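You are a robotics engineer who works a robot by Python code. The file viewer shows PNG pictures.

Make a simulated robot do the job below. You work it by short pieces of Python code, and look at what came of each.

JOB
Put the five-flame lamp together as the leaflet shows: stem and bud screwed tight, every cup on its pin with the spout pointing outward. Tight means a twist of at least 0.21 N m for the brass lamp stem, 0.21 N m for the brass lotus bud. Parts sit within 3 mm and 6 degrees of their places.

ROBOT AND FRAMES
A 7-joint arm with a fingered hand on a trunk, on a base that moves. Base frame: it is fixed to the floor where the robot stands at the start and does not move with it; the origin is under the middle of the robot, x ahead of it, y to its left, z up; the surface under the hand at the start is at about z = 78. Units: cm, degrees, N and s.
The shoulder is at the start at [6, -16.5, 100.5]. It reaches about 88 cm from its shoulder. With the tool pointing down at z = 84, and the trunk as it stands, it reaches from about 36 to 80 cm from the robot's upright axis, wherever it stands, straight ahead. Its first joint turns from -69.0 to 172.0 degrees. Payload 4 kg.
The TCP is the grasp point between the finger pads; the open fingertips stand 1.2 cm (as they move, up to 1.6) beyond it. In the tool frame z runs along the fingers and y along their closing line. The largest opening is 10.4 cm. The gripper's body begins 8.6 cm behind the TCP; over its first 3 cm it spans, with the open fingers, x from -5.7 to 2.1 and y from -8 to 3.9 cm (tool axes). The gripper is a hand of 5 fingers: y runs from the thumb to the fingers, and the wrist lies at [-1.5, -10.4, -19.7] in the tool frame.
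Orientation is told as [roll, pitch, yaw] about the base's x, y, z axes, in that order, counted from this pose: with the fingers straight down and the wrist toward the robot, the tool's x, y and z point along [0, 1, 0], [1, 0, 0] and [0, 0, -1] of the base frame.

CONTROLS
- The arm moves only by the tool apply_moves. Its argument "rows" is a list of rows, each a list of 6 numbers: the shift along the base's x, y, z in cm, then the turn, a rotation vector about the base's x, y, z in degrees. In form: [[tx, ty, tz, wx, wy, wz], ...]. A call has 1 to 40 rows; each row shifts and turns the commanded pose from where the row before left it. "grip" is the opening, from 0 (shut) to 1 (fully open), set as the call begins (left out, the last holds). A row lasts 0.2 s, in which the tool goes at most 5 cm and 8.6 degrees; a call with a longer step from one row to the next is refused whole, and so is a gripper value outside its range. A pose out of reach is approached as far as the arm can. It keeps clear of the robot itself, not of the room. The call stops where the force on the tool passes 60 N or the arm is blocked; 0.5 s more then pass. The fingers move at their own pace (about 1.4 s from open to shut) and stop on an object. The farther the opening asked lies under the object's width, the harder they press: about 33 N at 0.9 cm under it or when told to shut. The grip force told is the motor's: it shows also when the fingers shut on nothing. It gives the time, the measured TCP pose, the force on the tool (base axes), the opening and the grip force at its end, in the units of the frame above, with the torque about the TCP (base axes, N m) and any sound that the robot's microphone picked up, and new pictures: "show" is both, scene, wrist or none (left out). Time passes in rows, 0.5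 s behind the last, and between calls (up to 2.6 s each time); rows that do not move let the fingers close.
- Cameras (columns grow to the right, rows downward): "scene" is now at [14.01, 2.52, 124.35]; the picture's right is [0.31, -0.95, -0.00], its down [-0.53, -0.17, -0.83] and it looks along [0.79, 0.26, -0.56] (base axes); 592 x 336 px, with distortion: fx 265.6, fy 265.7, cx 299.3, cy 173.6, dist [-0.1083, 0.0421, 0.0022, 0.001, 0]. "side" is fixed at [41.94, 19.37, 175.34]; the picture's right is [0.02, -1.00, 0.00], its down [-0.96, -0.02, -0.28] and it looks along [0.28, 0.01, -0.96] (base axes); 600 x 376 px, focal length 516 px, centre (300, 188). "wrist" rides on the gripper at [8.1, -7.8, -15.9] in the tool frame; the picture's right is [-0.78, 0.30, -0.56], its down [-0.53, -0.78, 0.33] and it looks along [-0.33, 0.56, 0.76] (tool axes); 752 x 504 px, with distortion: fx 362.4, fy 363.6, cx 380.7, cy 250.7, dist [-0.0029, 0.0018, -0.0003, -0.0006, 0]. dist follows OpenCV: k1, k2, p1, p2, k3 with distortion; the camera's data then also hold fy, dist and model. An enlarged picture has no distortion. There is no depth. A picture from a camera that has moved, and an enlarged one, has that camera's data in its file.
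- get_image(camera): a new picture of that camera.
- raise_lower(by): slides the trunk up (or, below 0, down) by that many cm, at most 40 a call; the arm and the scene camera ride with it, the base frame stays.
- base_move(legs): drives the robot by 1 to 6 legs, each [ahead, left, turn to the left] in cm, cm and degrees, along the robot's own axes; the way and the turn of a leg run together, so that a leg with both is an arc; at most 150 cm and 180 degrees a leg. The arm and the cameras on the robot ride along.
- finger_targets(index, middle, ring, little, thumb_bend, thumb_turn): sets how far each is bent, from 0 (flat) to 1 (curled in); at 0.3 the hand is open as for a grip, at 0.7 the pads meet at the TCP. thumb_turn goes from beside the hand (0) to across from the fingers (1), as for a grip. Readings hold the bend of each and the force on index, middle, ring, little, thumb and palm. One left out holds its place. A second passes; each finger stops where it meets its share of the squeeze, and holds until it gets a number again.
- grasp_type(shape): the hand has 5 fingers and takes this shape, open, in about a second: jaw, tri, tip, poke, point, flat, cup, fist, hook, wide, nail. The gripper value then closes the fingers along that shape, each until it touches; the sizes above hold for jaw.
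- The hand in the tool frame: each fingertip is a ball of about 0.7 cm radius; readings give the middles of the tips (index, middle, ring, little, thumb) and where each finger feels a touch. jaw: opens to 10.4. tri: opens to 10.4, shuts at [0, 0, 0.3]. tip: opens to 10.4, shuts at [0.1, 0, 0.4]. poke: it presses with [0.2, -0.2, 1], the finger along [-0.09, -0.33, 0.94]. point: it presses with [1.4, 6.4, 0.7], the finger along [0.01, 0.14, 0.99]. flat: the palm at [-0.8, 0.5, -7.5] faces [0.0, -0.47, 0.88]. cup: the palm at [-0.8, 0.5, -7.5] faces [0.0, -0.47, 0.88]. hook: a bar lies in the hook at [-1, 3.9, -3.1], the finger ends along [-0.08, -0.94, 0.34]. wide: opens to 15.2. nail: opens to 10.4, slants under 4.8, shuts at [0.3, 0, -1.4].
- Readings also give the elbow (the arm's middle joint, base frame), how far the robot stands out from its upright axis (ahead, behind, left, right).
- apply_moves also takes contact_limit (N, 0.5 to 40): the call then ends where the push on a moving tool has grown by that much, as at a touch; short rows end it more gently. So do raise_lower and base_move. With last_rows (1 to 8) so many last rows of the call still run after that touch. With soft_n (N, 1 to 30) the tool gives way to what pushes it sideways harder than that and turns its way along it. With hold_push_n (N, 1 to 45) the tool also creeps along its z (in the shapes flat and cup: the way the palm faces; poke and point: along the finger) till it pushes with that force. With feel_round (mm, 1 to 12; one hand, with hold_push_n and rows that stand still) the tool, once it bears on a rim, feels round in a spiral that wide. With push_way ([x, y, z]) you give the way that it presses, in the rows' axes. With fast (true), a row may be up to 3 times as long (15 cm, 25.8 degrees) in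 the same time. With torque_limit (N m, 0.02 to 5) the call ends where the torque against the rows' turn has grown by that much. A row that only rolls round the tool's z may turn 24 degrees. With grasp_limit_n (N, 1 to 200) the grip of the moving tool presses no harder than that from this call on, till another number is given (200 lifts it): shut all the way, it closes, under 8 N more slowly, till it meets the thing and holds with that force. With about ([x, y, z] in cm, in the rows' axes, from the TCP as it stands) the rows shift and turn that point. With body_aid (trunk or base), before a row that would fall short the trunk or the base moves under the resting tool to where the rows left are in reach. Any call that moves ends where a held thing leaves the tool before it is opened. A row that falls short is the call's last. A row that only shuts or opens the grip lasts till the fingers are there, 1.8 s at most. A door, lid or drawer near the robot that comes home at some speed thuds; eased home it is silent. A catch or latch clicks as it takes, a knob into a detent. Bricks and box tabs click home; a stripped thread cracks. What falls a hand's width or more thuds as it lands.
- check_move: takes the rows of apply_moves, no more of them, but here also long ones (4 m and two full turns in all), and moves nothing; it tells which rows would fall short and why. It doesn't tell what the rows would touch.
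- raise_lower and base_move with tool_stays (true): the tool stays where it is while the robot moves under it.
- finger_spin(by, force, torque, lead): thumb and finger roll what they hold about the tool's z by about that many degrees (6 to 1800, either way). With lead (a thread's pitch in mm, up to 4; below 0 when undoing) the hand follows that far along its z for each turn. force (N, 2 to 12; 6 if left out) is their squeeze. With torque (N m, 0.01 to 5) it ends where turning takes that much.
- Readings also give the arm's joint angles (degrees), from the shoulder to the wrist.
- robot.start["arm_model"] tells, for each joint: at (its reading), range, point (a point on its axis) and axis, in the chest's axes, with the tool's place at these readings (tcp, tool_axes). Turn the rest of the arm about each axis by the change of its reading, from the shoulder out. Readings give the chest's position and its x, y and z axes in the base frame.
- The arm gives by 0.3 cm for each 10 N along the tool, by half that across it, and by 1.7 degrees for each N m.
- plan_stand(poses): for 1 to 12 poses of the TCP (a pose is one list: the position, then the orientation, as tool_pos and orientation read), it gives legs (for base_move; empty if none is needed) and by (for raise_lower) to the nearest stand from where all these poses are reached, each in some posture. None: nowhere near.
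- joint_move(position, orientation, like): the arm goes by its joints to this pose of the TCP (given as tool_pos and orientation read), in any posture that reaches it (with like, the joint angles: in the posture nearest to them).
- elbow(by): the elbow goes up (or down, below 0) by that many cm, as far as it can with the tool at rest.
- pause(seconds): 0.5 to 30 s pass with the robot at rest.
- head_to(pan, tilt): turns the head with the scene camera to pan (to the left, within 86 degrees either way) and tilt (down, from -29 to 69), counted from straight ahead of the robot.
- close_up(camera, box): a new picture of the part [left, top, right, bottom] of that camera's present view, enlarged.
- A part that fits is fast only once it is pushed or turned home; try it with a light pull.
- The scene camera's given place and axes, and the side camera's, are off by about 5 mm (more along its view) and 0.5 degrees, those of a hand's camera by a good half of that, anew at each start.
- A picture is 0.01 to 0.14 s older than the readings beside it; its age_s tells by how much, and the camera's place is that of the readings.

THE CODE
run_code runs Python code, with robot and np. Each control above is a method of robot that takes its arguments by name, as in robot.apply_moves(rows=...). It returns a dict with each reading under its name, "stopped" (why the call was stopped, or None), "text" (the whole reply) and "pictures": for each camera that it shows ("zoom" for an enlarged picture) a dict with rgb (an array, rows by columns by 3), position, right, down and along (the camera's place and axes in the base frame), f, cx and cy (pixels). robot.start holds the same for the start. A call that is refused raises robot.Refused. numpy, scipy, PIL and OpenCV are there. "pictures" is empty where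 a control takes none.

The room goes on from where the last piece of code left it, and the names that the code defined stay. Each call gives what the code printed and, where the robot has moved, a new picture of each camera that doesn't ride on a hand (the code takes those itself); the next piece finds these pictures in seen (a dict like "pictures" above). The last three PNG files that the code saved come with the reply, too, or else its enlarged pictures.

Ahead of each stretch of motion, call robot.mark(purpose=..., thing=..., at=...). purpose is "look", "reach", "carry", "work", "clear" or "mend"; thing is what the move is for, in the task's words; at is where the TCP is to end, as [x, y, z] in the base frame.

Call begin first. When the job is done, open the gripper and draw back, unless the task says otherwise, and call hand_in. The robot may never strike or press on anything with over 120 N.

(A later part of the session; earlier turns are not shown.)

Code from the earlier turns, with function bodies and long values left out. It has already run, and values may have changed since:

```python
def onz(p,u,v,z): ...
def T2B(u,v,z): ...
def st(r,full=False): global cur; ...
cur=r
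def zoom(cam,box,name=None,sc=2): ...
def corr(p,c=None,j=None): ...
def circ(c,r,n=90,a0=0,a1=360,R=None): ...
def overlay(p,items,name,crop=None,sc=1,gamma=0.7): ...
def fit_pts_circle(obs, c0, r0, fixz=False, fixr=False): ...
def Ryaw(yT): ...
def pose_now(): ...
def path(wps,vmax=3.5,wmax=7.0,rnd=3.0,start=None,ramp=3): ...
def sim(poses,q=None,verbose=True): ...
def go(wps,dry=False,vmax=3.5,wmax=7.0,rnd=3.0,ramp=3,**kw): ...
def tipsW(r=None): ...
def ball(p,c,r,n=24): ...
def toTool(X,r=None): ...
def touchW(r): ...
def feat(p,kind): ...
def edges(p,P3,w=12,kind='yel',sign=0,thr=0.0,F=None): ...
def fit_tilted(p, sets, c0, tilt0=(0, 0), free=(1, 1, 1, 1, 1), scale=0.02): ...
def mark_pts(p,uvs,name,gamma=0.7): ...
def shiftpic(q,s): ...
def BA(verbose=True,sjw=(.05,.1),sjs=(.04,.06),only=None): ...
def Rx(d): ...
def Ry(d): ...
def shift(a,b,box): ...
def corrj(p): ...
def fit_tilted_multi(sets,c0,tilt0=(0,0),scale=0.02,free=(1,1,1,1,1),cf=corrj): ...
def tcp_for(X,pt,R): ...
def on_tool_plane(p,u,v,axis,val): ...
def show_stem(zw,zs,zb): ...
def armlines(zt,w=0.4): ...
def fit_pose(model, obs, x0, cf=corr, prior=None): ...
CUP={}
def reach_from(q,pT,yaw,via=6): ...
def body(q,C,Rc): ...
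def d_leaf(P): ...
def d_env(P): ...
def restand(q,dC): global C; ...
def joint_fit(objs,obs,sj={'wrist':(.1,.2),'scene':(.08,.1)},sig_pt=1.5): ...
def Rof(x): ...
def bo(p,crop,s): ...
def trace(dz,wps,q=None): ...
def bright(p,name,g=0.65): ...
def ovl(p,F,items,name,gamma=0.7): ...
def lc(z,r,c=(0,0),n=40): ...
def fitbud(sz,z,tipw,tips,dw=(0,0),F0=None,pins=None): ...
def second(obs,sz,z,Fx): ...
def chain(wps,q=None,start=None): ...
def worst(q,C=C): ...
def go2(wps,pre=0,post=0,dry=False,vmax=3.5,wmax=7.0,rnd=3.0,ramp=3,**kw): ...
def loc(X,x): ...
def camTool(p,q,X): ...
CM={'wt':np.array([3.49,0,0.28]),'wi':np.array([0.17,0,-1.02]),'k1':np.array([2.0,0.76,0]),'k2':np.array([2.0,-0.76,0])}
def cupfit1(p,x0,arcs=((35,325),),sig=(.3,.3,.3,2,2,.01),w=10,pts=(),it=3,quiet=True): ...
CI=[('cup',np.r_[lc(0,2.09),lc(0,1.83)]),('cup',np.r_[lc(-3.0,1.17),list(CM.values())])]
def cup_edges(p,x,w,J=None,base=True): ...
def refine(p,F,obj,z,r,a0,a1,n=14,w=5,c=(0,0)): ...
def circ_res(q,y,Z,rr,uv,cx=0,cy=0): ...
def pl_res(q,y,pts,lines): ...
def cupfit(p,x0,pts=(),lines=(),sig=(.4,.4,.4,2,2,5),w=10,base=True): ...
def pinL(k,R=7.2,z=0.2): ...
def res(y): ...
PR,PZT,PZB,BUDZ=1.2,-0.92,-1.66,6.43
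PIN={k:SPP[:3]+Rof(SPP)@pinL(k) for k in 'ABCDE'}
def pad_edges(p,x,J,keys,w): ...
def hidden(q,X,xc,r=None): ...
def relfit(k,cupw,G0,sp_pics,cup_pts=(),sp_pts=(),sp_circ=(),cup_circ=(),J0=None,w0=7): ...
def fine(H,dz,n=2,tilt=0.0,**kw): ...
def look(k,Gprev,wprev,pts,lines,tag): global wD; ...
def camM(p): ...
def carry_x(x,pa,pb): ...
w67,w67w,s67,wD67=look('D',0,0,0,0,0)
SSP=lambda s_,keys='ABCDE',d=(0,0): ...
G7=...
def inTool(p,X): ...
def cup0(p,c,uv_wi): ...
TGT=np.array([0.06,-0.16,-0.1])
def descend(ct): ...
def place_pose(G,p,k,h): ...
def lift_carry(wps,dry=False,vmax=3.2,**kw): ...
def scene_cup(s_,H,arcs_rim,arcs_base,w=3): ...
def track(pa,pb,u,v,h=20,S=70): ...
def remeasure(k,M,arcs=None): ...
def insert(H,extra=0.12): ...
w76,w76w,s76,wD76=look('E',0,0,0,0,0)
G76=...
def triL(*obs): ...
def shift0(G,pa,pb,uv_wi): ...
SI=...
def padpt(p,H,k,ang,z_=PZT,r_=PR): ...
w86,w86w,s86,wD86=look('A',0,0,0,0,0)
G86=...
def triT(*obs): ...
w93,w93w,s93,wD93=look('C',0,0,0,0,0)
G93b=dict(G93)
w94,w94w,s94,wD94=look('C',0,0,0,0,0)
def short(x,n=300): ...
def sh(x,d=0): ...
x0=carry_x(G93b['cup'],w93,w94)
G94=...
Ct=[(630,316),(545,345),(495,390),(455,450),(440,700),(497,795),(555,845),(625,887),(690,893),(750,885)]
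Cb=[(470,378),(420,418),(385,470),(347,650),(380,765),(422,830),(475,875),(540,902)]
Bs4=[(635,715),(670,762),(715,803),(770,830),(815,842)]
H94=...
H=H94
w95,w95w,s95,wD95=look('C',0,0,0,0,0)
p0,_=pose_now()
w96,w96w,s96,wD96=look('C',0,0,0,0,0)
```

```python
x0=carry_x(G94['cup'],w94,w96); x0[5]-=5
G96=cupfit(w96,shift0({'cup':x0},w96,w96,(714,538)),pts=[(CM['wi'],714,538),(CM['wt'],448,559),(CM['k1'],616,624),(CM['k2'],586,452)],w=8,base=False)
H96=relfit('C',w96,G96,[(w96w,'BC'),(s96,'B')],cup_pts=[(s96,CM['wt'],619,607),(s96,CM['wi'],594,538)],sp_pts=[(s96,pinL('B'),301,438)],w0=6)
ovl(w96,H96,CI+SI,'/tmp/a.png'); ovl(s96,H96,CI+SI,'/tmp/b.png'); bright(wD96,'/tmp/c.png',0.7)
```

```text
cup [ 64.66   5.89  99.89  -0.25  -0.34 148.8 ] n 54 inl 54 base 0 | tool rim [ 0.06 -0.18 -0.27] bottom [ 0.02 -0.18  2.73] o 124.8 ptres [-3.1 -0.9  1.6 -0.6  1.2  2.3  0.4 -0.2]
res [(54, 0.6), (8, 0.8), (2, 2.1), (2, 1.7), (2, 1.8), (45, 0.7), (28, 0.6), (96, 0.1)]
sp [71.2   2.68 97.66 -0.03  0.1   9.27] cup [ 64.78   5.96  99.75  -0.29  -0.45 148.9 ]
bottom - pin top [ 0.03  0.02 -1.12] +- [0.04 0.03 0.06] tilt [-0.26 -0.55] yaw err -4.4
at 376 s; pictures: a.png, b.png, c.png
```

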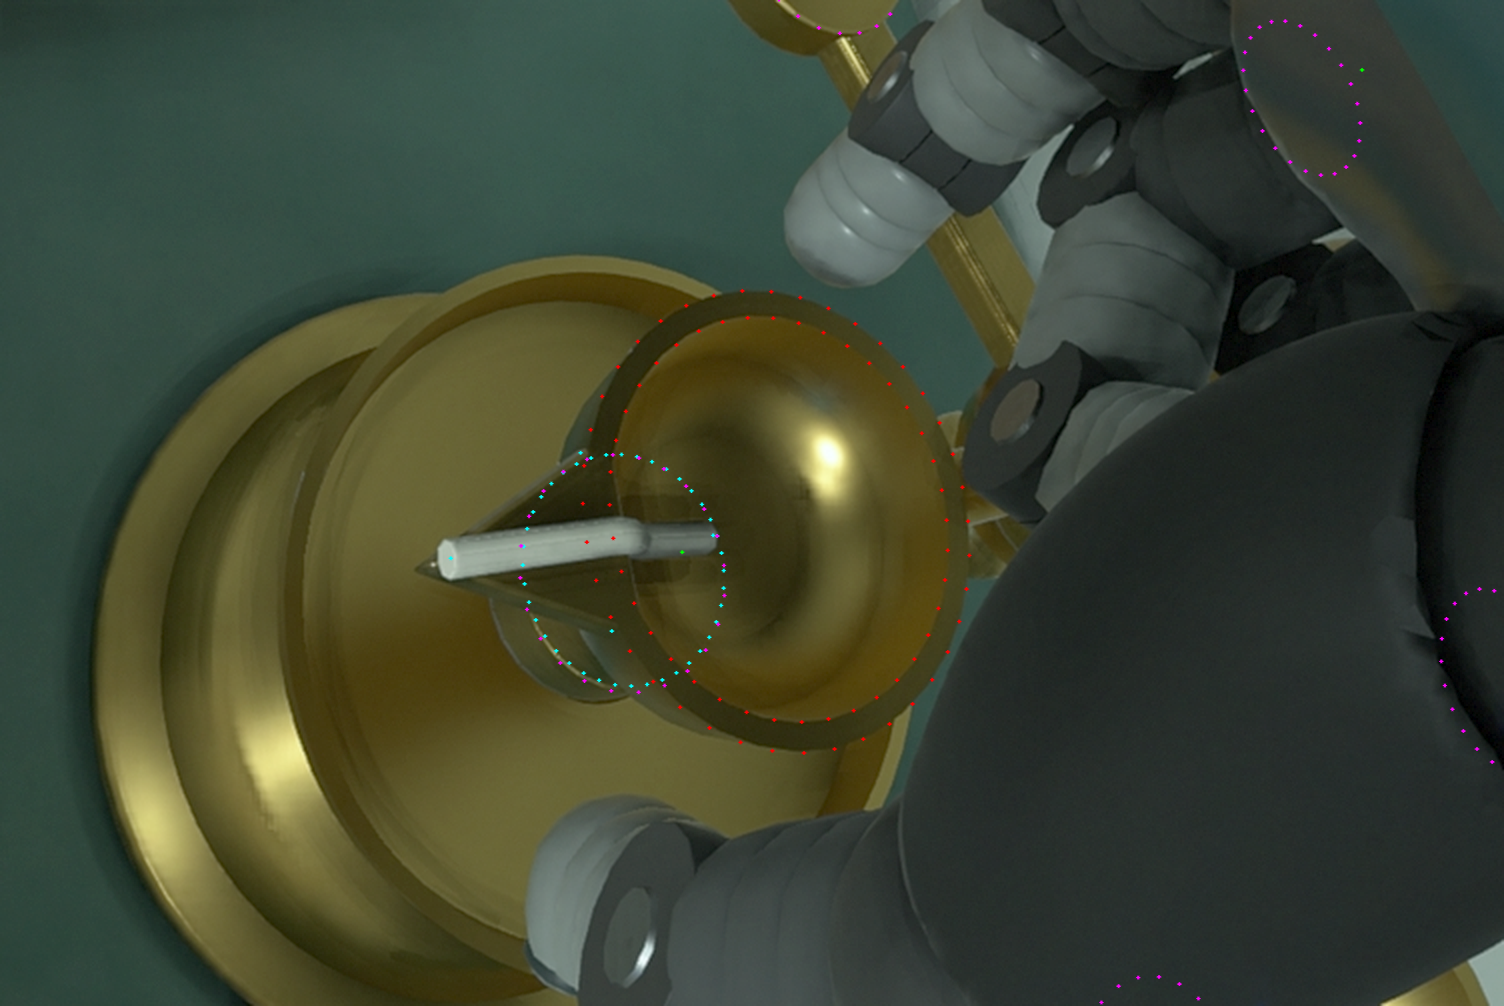

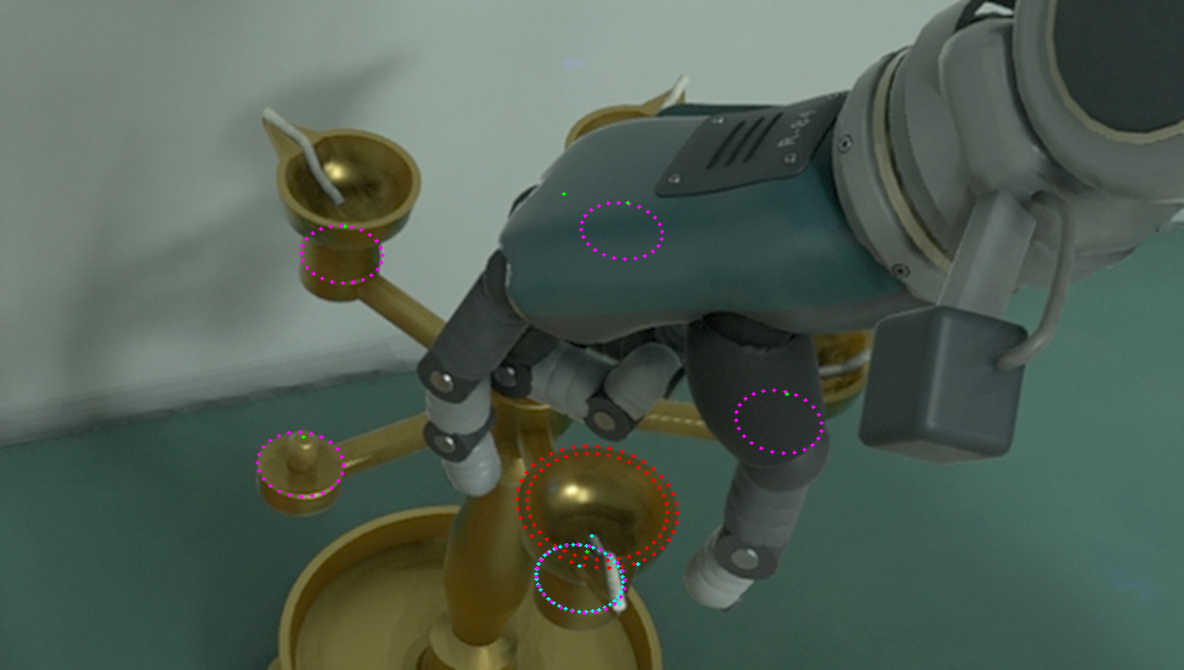

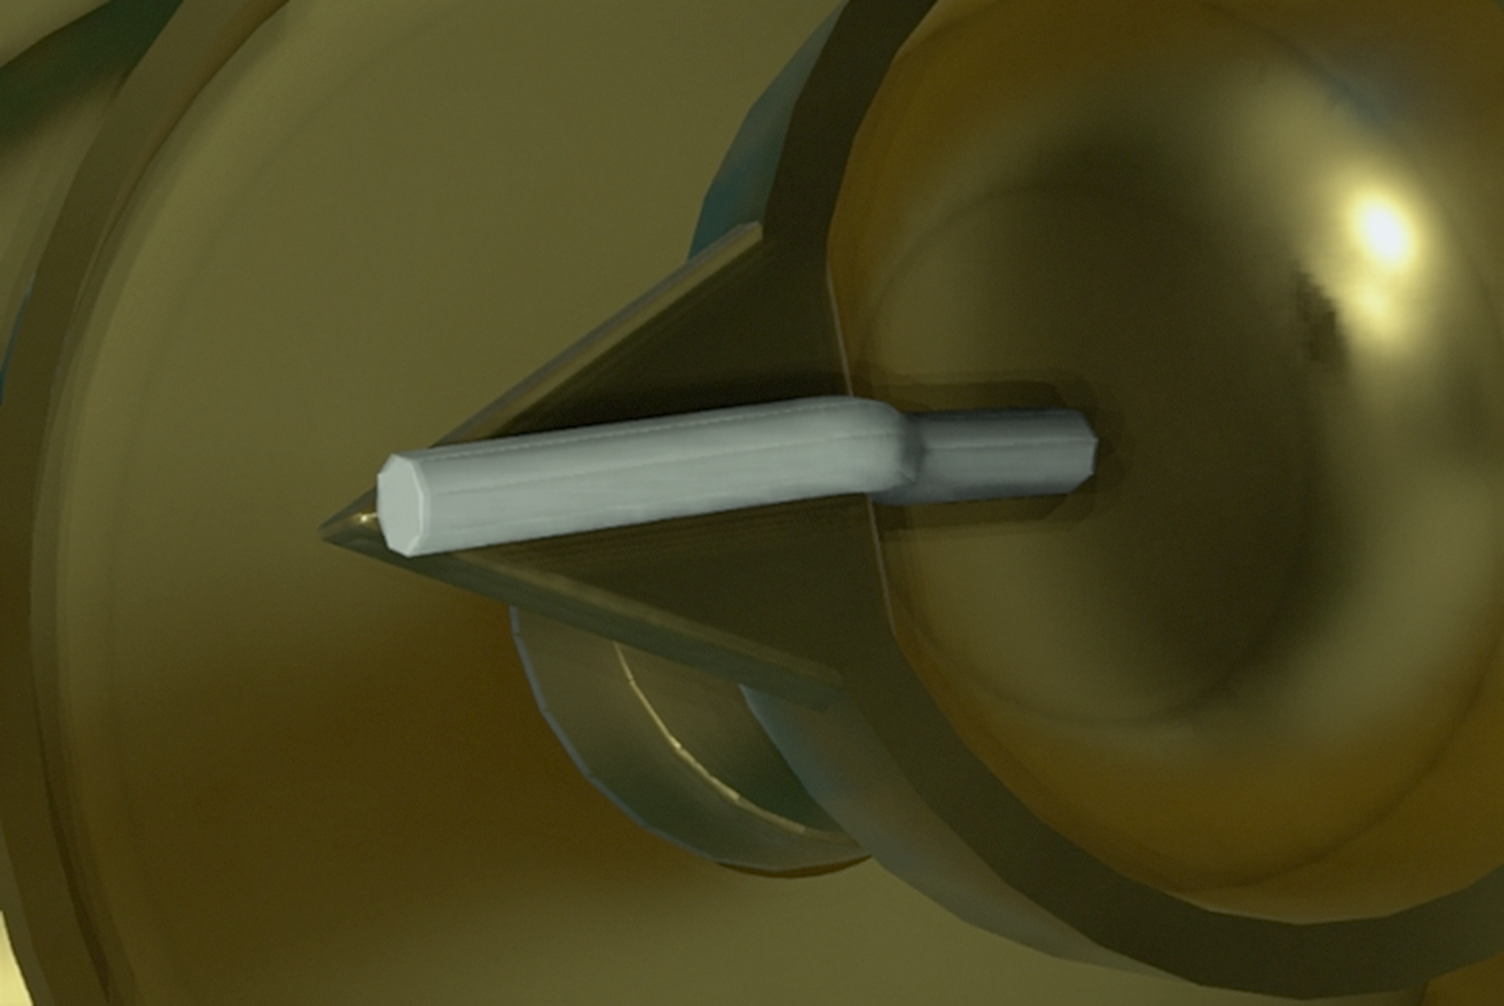

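```python
sdC=zoom('side',[345,135,445,215])
sC=zoom('scene',[335,135,367,163]); sA=zoom('scene',[312,108,344,136])
bright(sdC,'/tmp/a.png',0.7); bright(sC,'/tmp/b.png',0.7); bright(sA,'/tmp/c.png',0.7)
print(sdC['rgb'].shape,sC['rgb'].shape)
```

```text
(752, 1200, 3) (670, 1184, 3)
at 376 s; pictures: a.png, b.png, c.png
```

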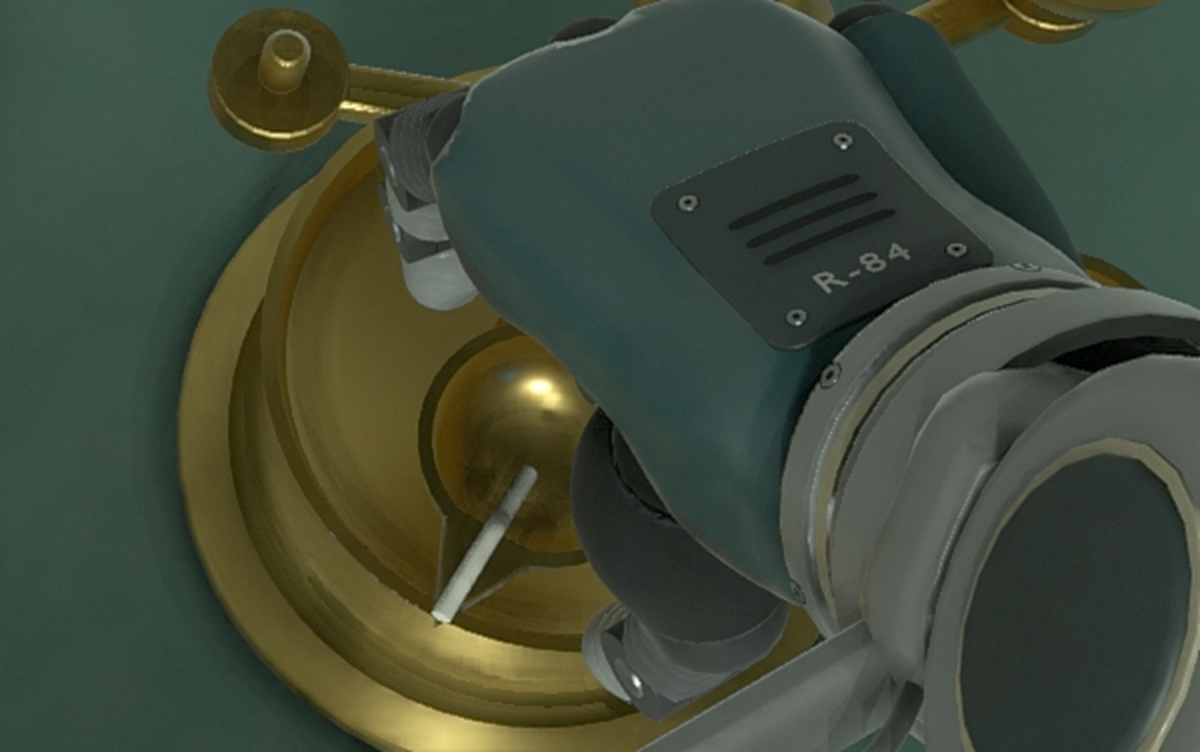

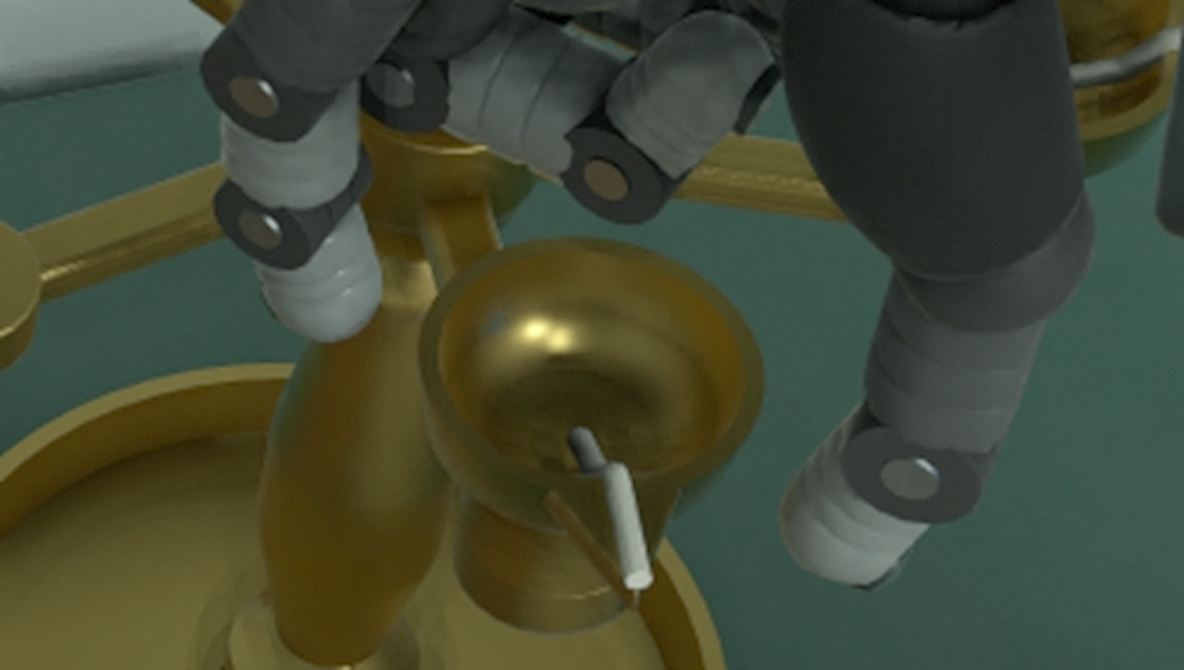

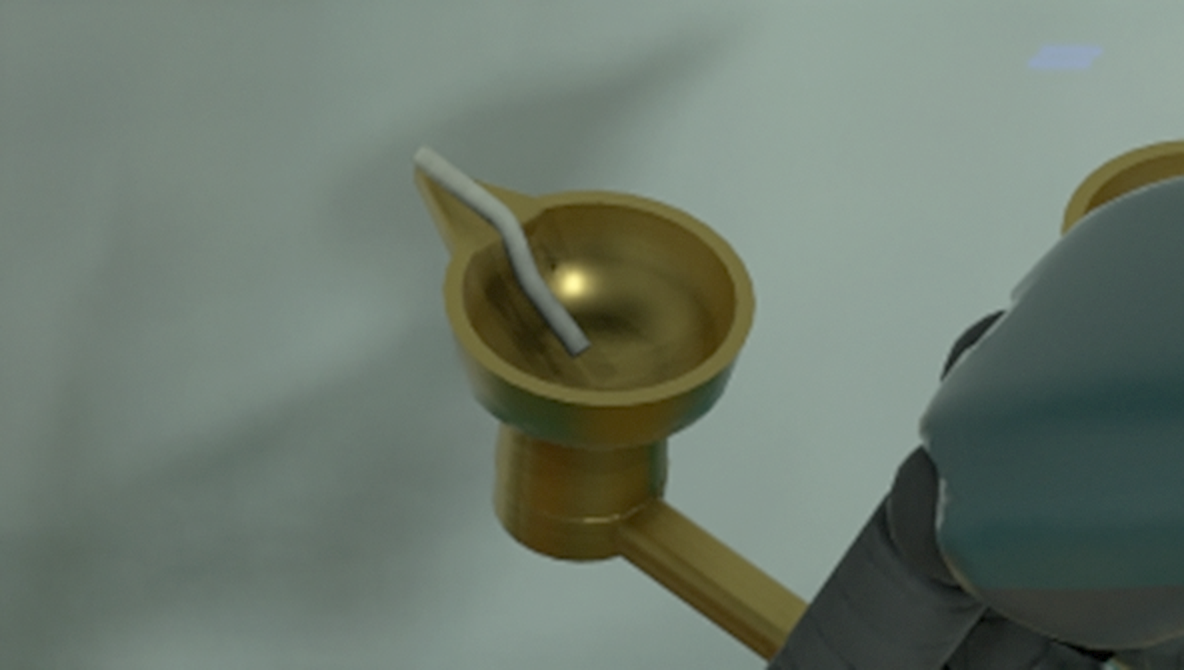

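```python
def spout(p,wi,wt,zr=99.75):
    q=corr(p); a=onz(q,*wi,zr-1.09); b=onz(q,*wt,zr+0.28); d=b-a
    return round(float(np.degrees(np.arctan2(d[1],d[0]))),1),np.round(a,2),round(float(np.hypot(*d[:2])),2)
print('C side',spout(sdC,(530,470),(440,618)),'target',9.28+144)
print('C scene',spout(sC,(579,434),(638,580)))
print('A scene',spout(sA,(581,349),(421,154)),'target',9.28)
print('pin B side',onz(corr(sdC),288,47,97.84),PIN['B'])
```

```text
C side (148.9, array([64.6 ,  6.01, 98.66]), 3.39) target 153.28
C scene (148.2, array([64.61,  5.94, 98.66]), 3.42)
A scene (9.0, array([78.53,  3.81, 98.66]), 3.2) target 9.28
pin B side [72.28  9.77 97.84] [72.27  9.81 97.84]
at 376 s; pictures: none, as the robot has not moved
```

```python
p0,_=pose_now()
robot.mark(purpose='mend',thing='cup',at=[float(a) for a in p0])
r=st(robot.apply_moves(rows=[[0]*6]*3,grip=0,grasp_limit_n=3.5))
w97,w97w,s97,wD97=look('C',0,0,0,0,0)
bright(w97,'/tmp/a.png',0.7)
```

```text
t 377.3 stop None pos [64.85, 5.92, 99.61] T [59.15 27.23 99.61] ori [0.3, -0.1, 24.0] F [-0.5, 0.2, 0.4] M [-0.01, 0.01, 0.01] gap 3.16 gf 3.5
   q [78.3, 63.2, -102.1, 83.9, 110.1, -34.3, -37.0] elbowT [ 24.34  10.53 132.27] ff [3.9, 0.1, 0.0, 0.0, 3.7, 0.0] clr 7.7
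   extra {'mean force': [-0.02, -0.03, 0.1], 'touch': [[-0.19, 1.65, 0.28], None, None, None, [0.1, -2.11, 0.18]], "joints allow a turn about the tool's z of": [10.0, -130.0]}
at 377 s; pictures: scene, side, a.png
```

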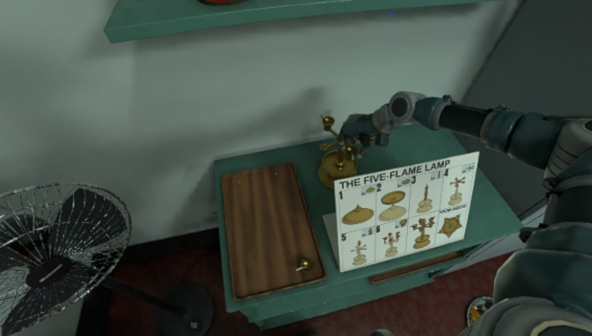

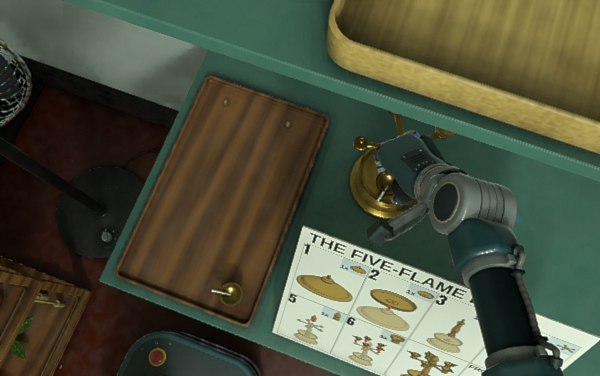

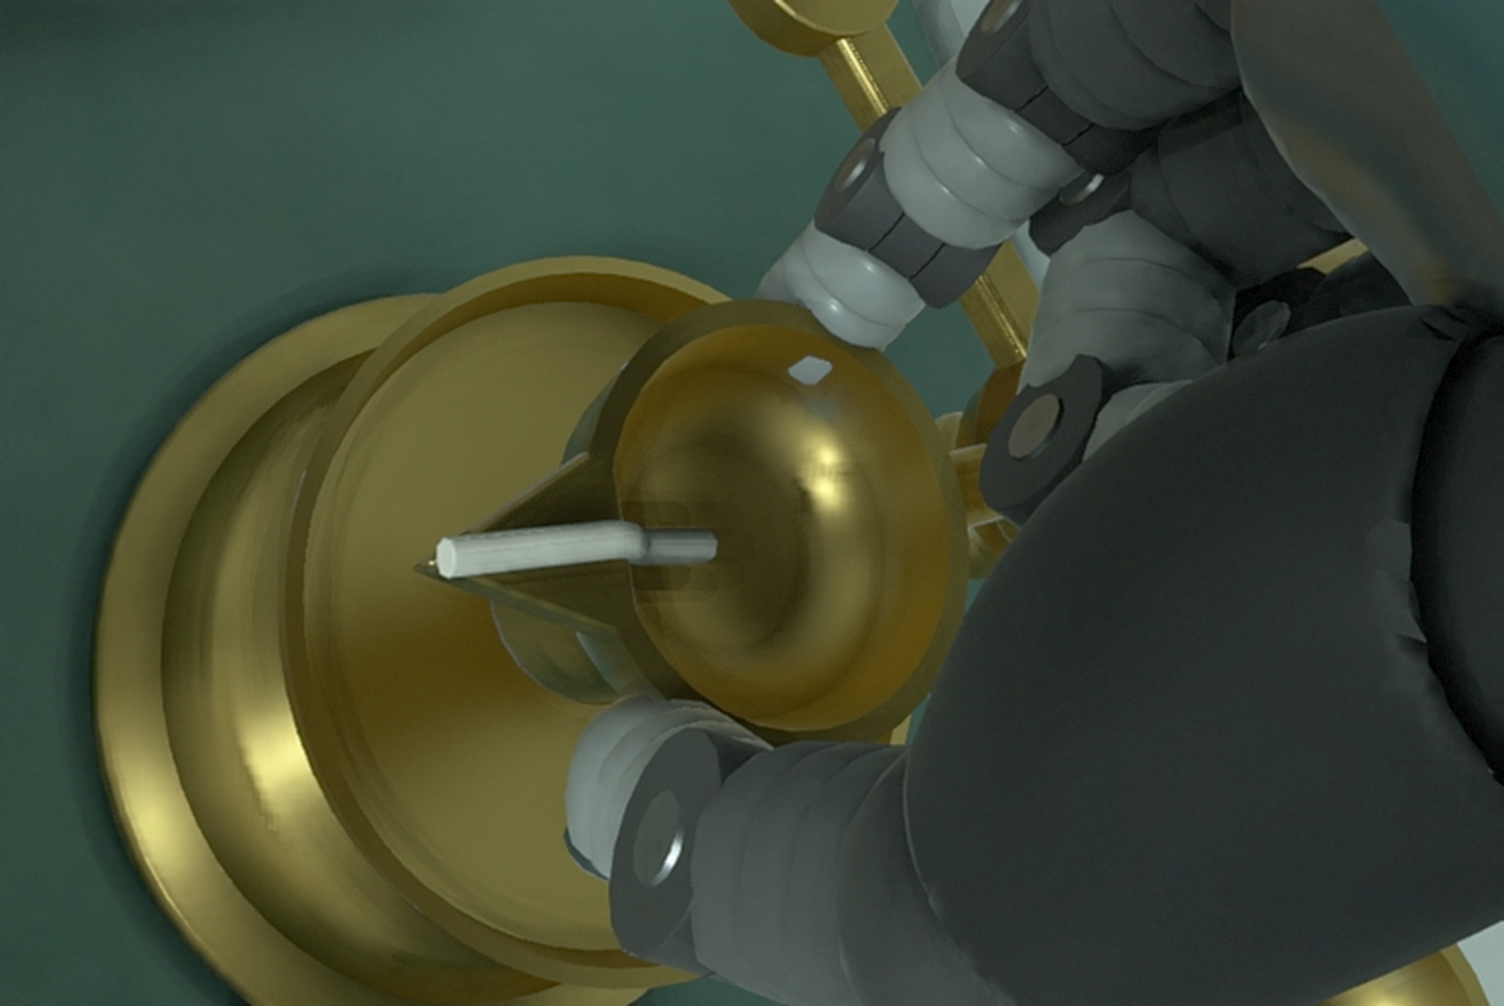

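```python
G97=cupfit(w97,G96['cup'].copy(),pts=[(CM['wi'],714,546),(CM['wt'],447,556),(CM['k1'],615,628),(CM['k2'],586,455)],w=10,base=False)
err=G97['cup'][5]-153.28; print('err',err)
turn=-err+1.3; assert 3<turn<9
p0,_=pose_now(); ab=[float(64.78-p0[0]),float(5.93-p0[1]),0.0]
r=st(robot.apply_moves(rows=[[0,0,0,0,0,float(turn/3)]]*3,about=ab,contact_limit=3))
w98,w98w,s98,wD98=look('C',0,0,0,0,0)
bright(w98,'/tmp/a.png',0.7); bright(s98,'/tmp/b.png',0.7)
```

```text
cup [ 64.6    5.85  99.9   -0.55  -0.01 147.27] n 56 inl 53 base 0 | tool rim [ 0.04 -0.26 -0.29] bottom [-0.01 -0.27  2.71] o 123.3 ptres [-3.1 -0.5  1.2 -0.3  0.3  1.9  0.8 -0.3]
err -6.010202520945512
t 378.4 stop None pos [64.88, 5.96, 99.62] T [59.17 27.28 99.62] ori [0.2, -0.5, 31.6] F [0.2, 0.1, 0.3] M [-0.01, -0.01, 0.01] gap 3.12 gf 3.0
   q [75.7, 62.2, -98.0, 80.5, 116.5, -39.3, -50.0] elbowT [ 24.63  10.65 131.41] ff [3.8, 0.0, 0.0, 0.0, 3.8, 0.0] clr 8.0
   extra {'touch': [[-0.08, 1.69, 0.25], None, None, None, [0.07, -2.08, 0.14]], "joints allow a turn about the tool's z of": [10.0, -120.0]}
at 379 s; pictures: scene, side, a.png, b.png
```

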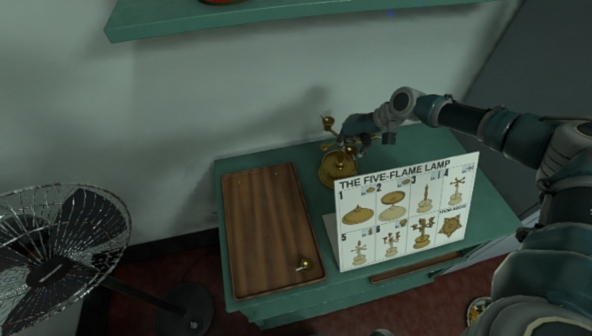

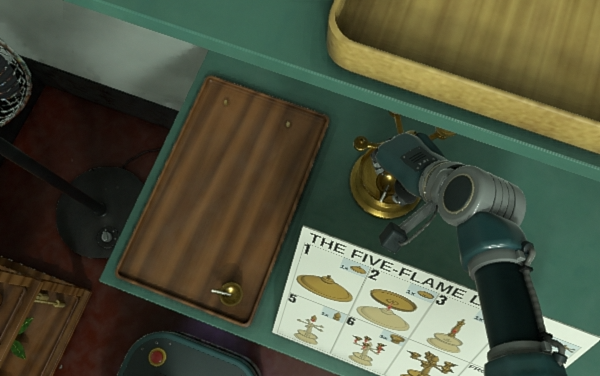

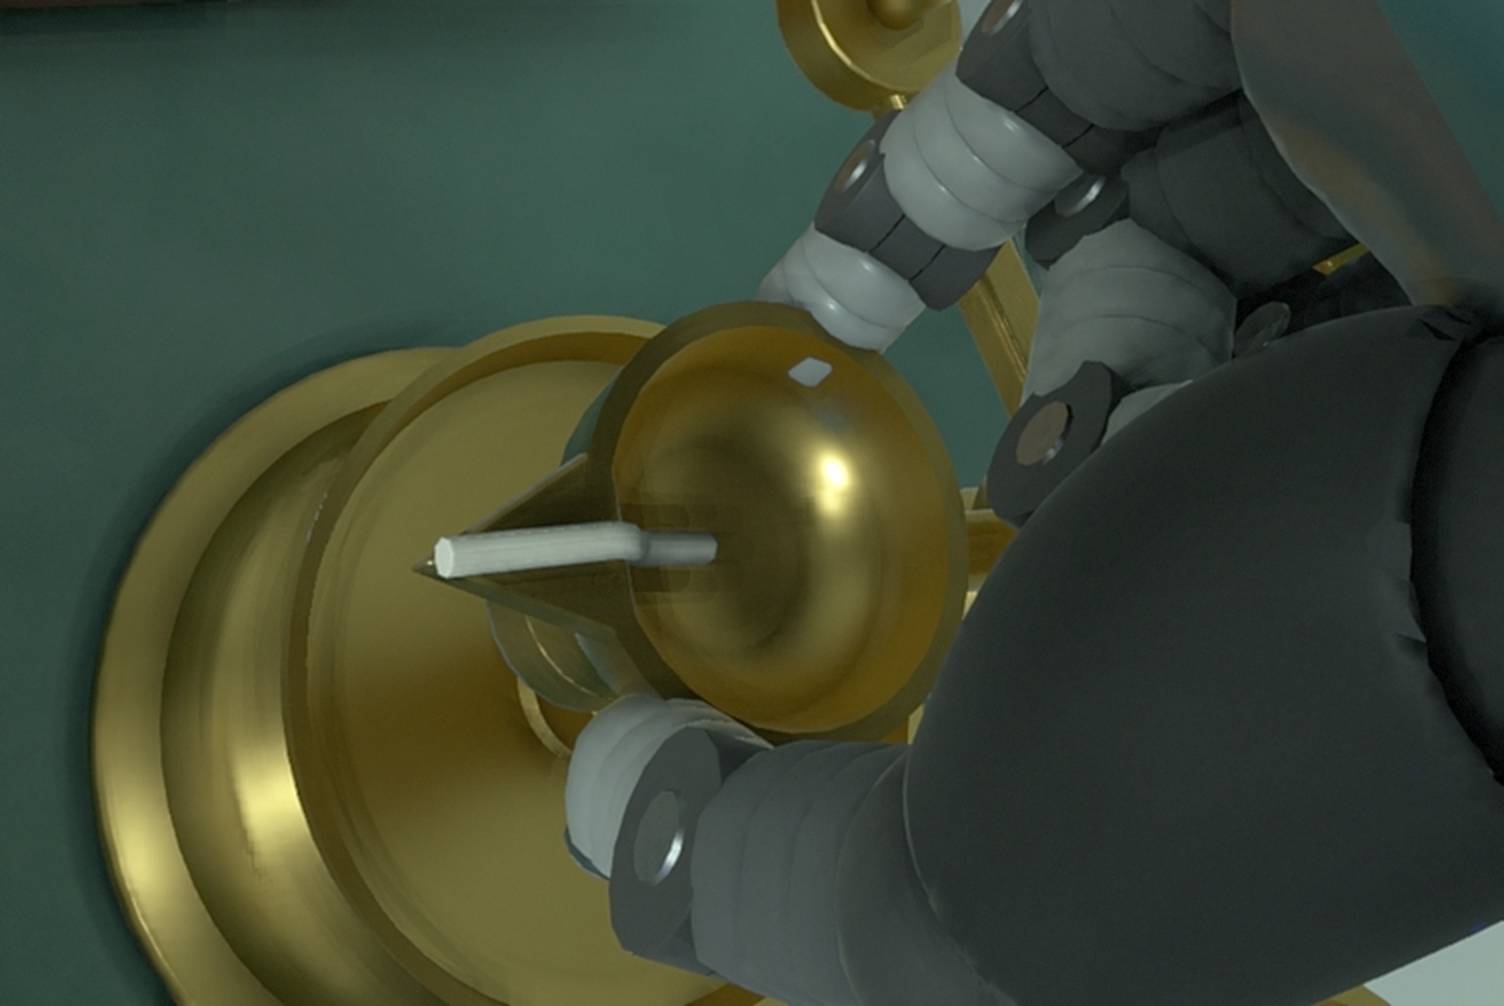

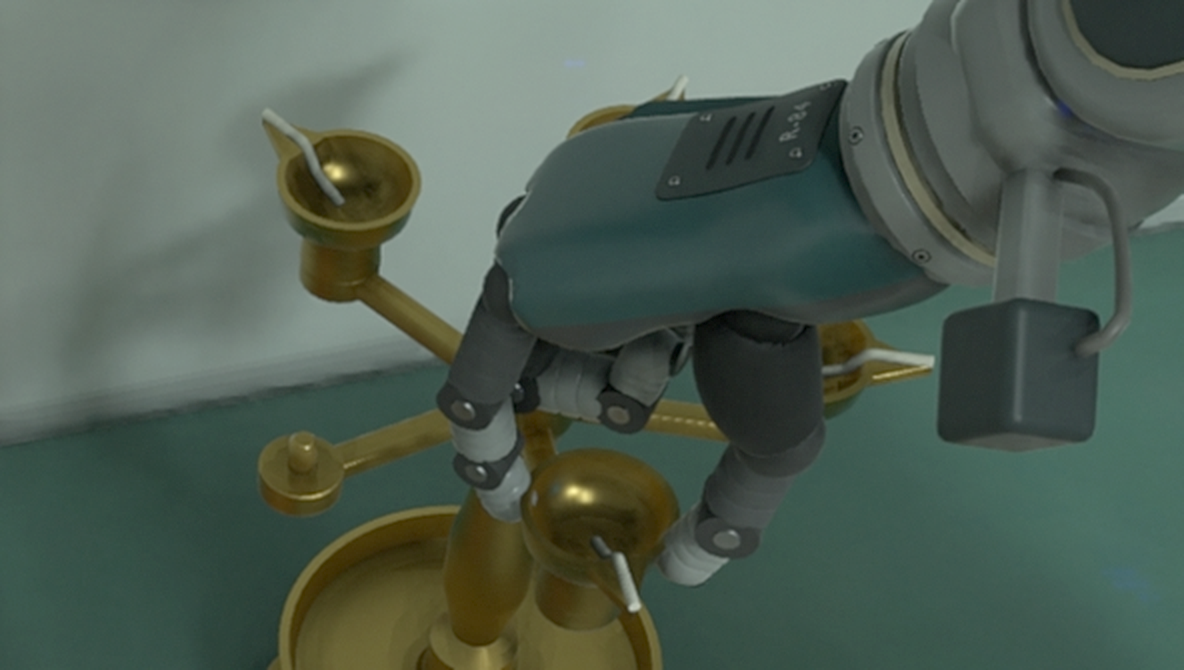

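```python
p0,_=pose_now()
robot.mark(purpose='clear',thing='cup',at=[float(p0[0]),float(p0[1]),float(p0[2]+8)])
r=st(robot.apply_moves(rows=[[0]*6]*2,grip=0.53))
w99,w99w,s99,wD99=look('C',0,0,0,0,0)
sdC=zoom('side',[345,135,445,215])
bright(w99,'/tmp/a.png',0.7); bright(sdC,'/tmp/b.png',0.7)
```

```text
t 380.5 stop None pos [64.86, 5.94, 99.64] T [59.16 27.25 99.64] ori [0.3, -0.4, 31.4] F [-0.7, 0.1, 0.4] M [0.04, 0.03, 0.0] gap 5.58 gf 0.2
   q [75.7, 62.2, -98.0, 80.5, 116.4, -39.3, -49.9] elbowT [ 24.63  10.65 131.41] ff [0.1, 0.1, 0.0, 0.0, 0.0, 0.1] clr 8.0
   extra {'mean force': [-0.15, 0.05, -0.09], "joints allow a turn about the tool's z of": [10.0, -120.0]}
at 381 s; pictures: scene, side, a.png, b.png
```

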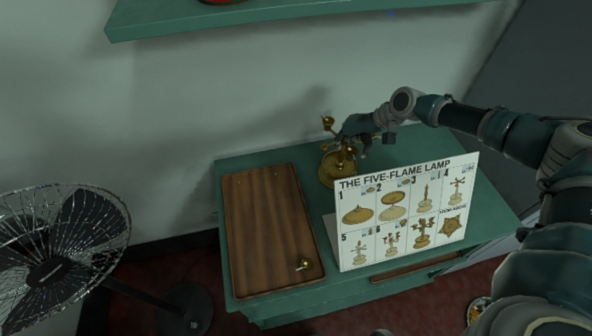

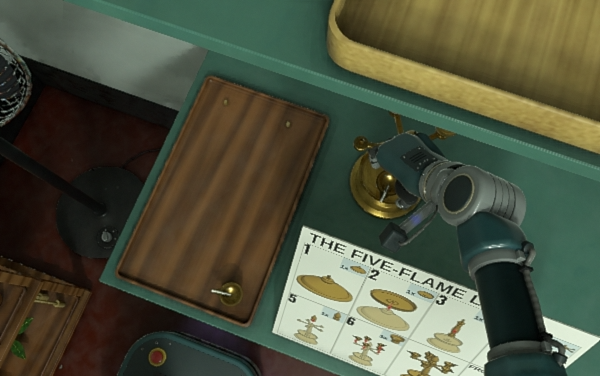

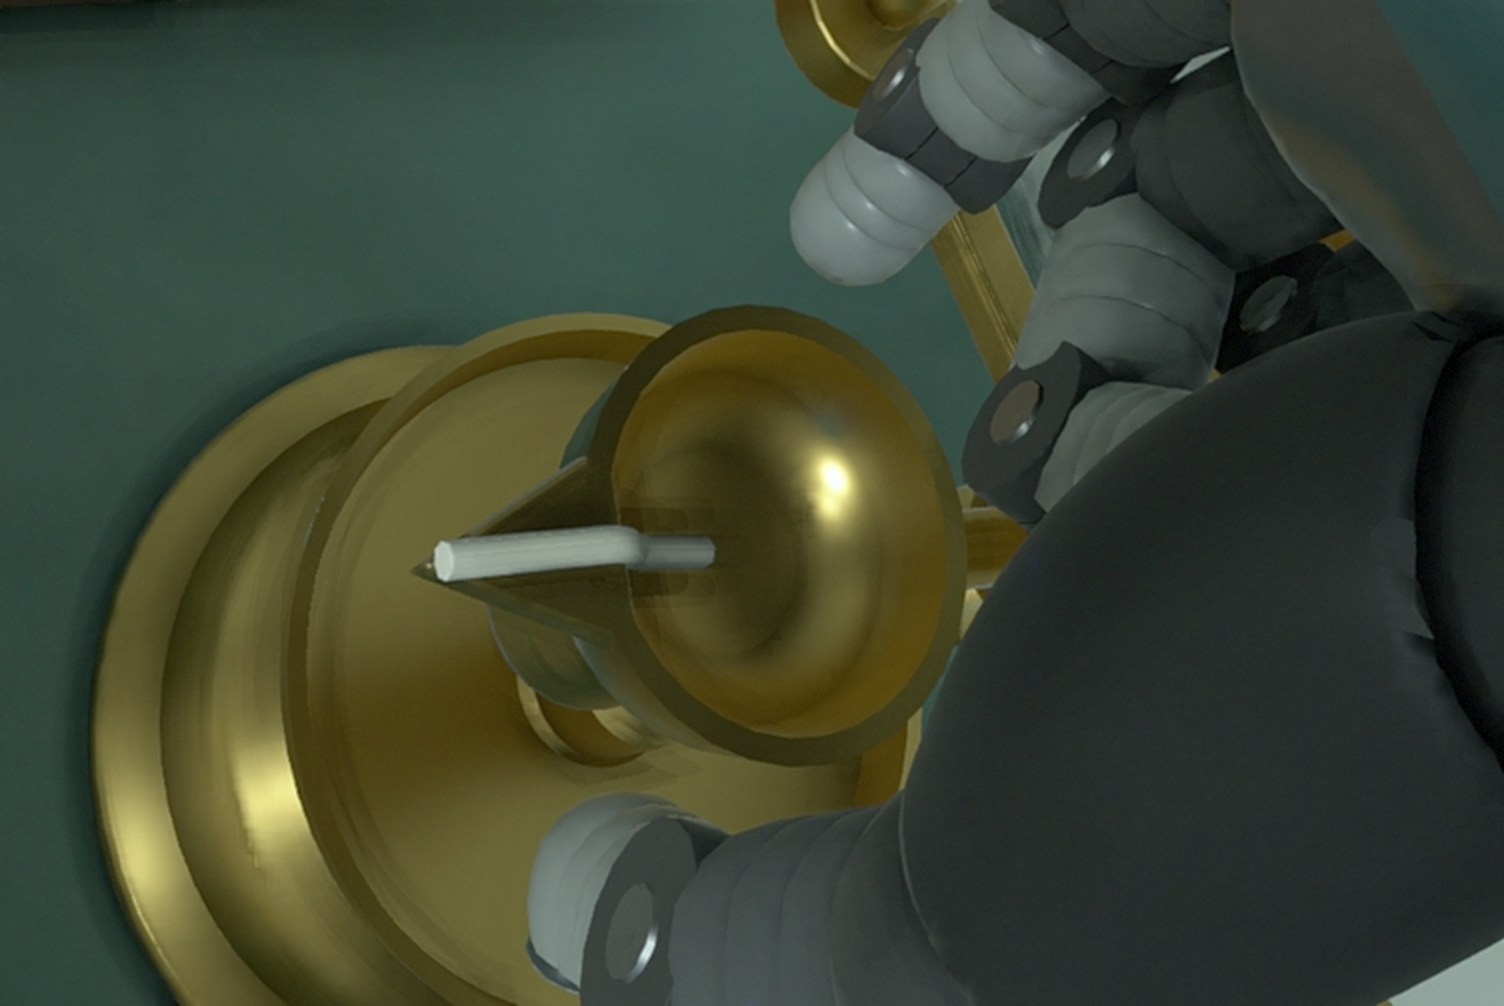

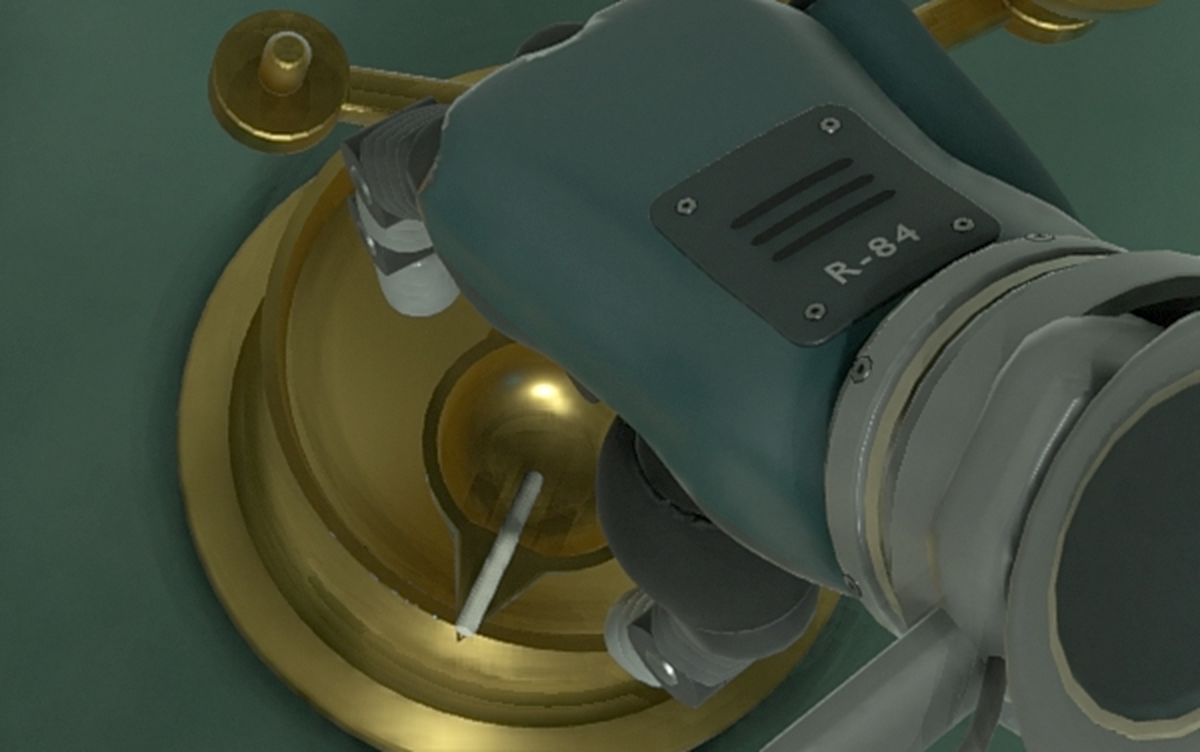

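```python
x0=G97['cup'].copy(); x0[5]+=7.3
G99=cupfit(w99,shift0({'cup':x0},w99,w99,(712,551)),pts=[(CM['wi'],712,551),(CM['wt'],444,560),(CM['k1'],612,633),(CM['k2'],583,459)],w=8,base=False)
print('err',G99['cup'][5]-153.28,'side',spout(sdC,(535,476),(464,632)))
for G_,w_ in ((G7,w67),(G76,w76),(G86,w86)):
    print('o',(G_['cup'][5]-w_['_to'][2]+180)%360-180)
print(cur()['fingertips'] if callable(cur) else None, r.get('fingertips') if isinstance(r,dict) else None)
print(TGT, CUP['c1'])
```

```text
cup [ 64.64   5.87  99.83  -0.12  -0.22 154.37] n 56 inl 55 base 0 | tool rim [ 0.06 -0.23 -0.2 ] bottom [ 0.03 -0.24  2.8 ] o 123.0 ptres [-3.2 -0.2  1.8 -0.5  0.6  1.9  1.8 -0.1]
err 1.086141841655433 side (154.4, array([64.49,  5.93, 98.66]), 3.36)
o -61.623313316764495
o -60.80104844112725
o 71.83975692025024
None [[-0.02, 3.54, 0.38], [-0.96, -0.44, -4.8], [-2.55, -0.68, -5.62], [-3.68, -0.79, -6.19], [-0.01, -3.64, 0.25]]
[ 0.06 -0.16 -0.1 ] (array([48.9 , 31.5 , 81.73]), np.float64(101.02824390871729))
at 381 s; pictures: none, as the robot has not moved
```

```python
p0,R0_=pose_now(); c=CUP['c1'][0]; Rp=Ryaw(-6)
hov=np.r_[c[:2],85.0]-Rp@np.array([TGT[0],TGT[1],0])
wps=[(p0+[0,0,8],R0_),(T2B(62,41,108),Ryaw(20)),(T2B(48,49.5,100),Rp),(hov+[0,0,5]+T2B(0,0.8,0),None),(hov,None)]
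print(T2B(0,0,0))
go2(wps,dry=True,rnd=3)
```

```text
[0. 0. 0.]
20 rows; every row is in reach
sim ok True clr [ 8.8  9.9 10.6  9.3  9.   8.8  8.6  9.2 10.5  8.1  6.4  5.9  6.   5.8  5.4  5.1  5.   4.4  3.7  3.3] q [  57.   42. -122.  121.   -1.  -78.  119.] elbow [ 29.15  17.83 120.35]
[[59.2, 27.3, 100.8], [59.2, 27.3, 103.1], [59.2, 27.6, 106.2], [59.6, 29.5, 107.6], [60.3, 32.6, 107.8], [60.9, 35.7, 107.9], [61.5, 38.7, 107.9], [60.8, 41.3, 107.4], [58.6, 43.1, 106.0], [55.9, 44.7, 104.5], [53.2, 46.3, 103.0], [50.5, 48.0, 101.4], [47.9, 49.0, 99.7], [45.2, 48.9, 97.7], [42.5, 48.3, 95.5], [39.9, 47.7, 93.4], [37.3, 47.1, 91.1], [35.9, 46.5, 88.4], [35.7, 46.1, 86.1], [35.7, 45.9, 85.0]]
at 381 s; pictures: scene, side
```

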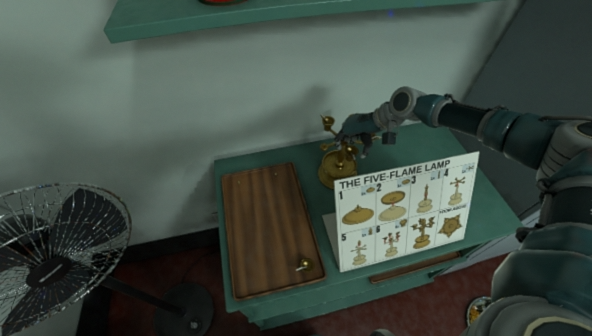

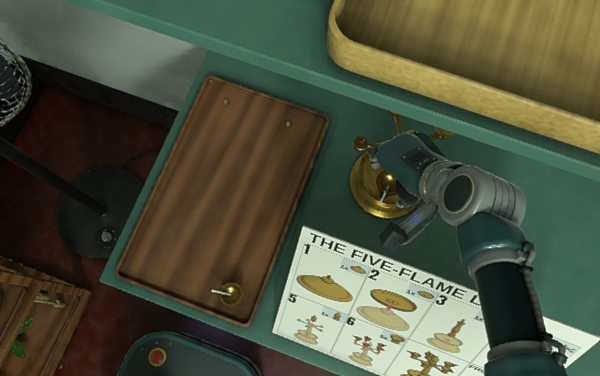

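```python
print([j['range'] for j in robot.start['arm_model']['joints']] if 'joints' in robot.start['arm_model'] else robot.start['arm_model'])
for yw in (15,5,-6,-15):
    Rp=Ryaw(yw); hov=np.r_[c[:2],85.0]-Rp@np.array([TGT[0],TGT[1],0])
    wps=[(p0+[0,0,8],R0_),(T2B(62,41,108),Ryaw(22)),(T2B(48,49.5,100),Rp),(hov+[0,0,5]+T2B(0,0.8,0),None),(hov,None),(hov-[0,0,3.4],None)]
    rows,poses=path(wps,3.5,7,3,ramp=3); print(yw,robot.check_move(rows=rows)['text'][:300]); sim(poses)
```

```text
{'at': [99.46, 41.63, -52.0, 117.14, 79.13, -115.39, 66.15], 'range': [[-66.0, 170.0], [-23.0, 147.0], [-147.0, 147.0], [2.0, 144.0], [-164.0, 164.0], [-115.0, 115.0], [-172.0, 172.0]], 'point': [[5.76, -9.26, 0.03], [5.76, -16.26, 0.04], [13.28, -23.03, 1.33], [31.65, -37.65, 5.72], [33.66, -29.81, 12.3], [34.36, -11.78, 24.47], [37.68, -11.8, 20.09]], 'axis': [[0.0, -1.0, 0.0024], [0.1667, -0.0024, -0.986], [0.737, -0.664, 0.1262], [-0.5347, -0.4585, 0.7099], [0.0318, 0.8285, 0.5591], [0.7285, -0.4022, 0.5546], [0.6046, -0.0033, -0.7965]], 'slides': [False, False, False, False, False, False, False], 'tcp': [44.87, -10.36, 4.77], 'tool_axes': [[0.0001, 1.0, -0.0041], [1.0, 0.0, 0.0035], [0.0035, -0.0041, -1.0]]}
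15 every row is in reach
fingertips at the last pose, as now bent (base frame): [[52.6, 31.2, 81.1], [48.6, 30.7, 86.3], [48.2, 29.1, 87.1], [48.0, 27.9, 87.7], [45.5, 31.8, 81.2]]
sim ok True clr [ 8.8  9.9 10.7  9.3  9.   8.8  8.7  9.3 10.3  8.2  6.8  6.3  6.3  6.   5.5  5.2  5.   4.4  3.5  3.2  3.2] q [  51.   47. -118.  115.  -11.  -58.  101.] elbow [ 25.98  15.53 119.63]
5 every row is in reach
fingertips at the last pose, as now bent (base frame): [[52.5, 30.6, 81.1], [48.5, 30.7, 86.3], [47.8, 29.2, 87.2], [47.4, 28.1, 87.8], [45.6, 32.4, 81.3]]
sim ok True clr [ 8.8  9.9 10.7  9.3  9.   8.8  8.7  9.4 10.2  8.   6.5  6.1  6.1  5.9  5.4  5.1  4.9  4.4  3.4  3.1  3. ] q [  52.   44. -121.  115.   -8.  -67.  111.] elbow [ 27.4   17.01 119.19]
-6 every row is in reach
fingertips at the last pose, as now bent (base frame): [[52.2, 29.9, 81.1], [48.3, 30.8, 86.3], [47.4, 29.5, 87.2], [46.8, 28.5, 87.8], [45.8, 33.0, 81.3]]
sim ok True clr [ 8.8  9.9 10.7  9.3  9.   8.8  8.7  9.4 10.1  7.9  6.3  5.9  6.   5.8  5.4  5.1  5.   4.4  3.4  3.   2.9] q [  54.   40. -123.  115.   -4.  -75.  121.] elbow [ 28.9   18.84 118.69]
-15 every row is in reach
fingertips at the last pose, as now bent (base frame): [[51.9, 29.4, 81.2], [48.2, 30.9, 86.4], [47.0, 29.8, 87.2], [46.3, 28.8, 87.8], [46.0, 33.4, 81.3]]
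sim ok True clr [ 8.8  9.9 10.6  9.3  9.   8.8  8.7  9.4 10.   7.7  6.2  5.8  6.   5.8  5.4  5.2  5.1  4.5  3.5  3.   2.9] q [  54.   37. -123.  114.    1.  -82.  128.] elbow [ 29.94  20.36 118.28]
at 381 s; pictures: scene, side
```

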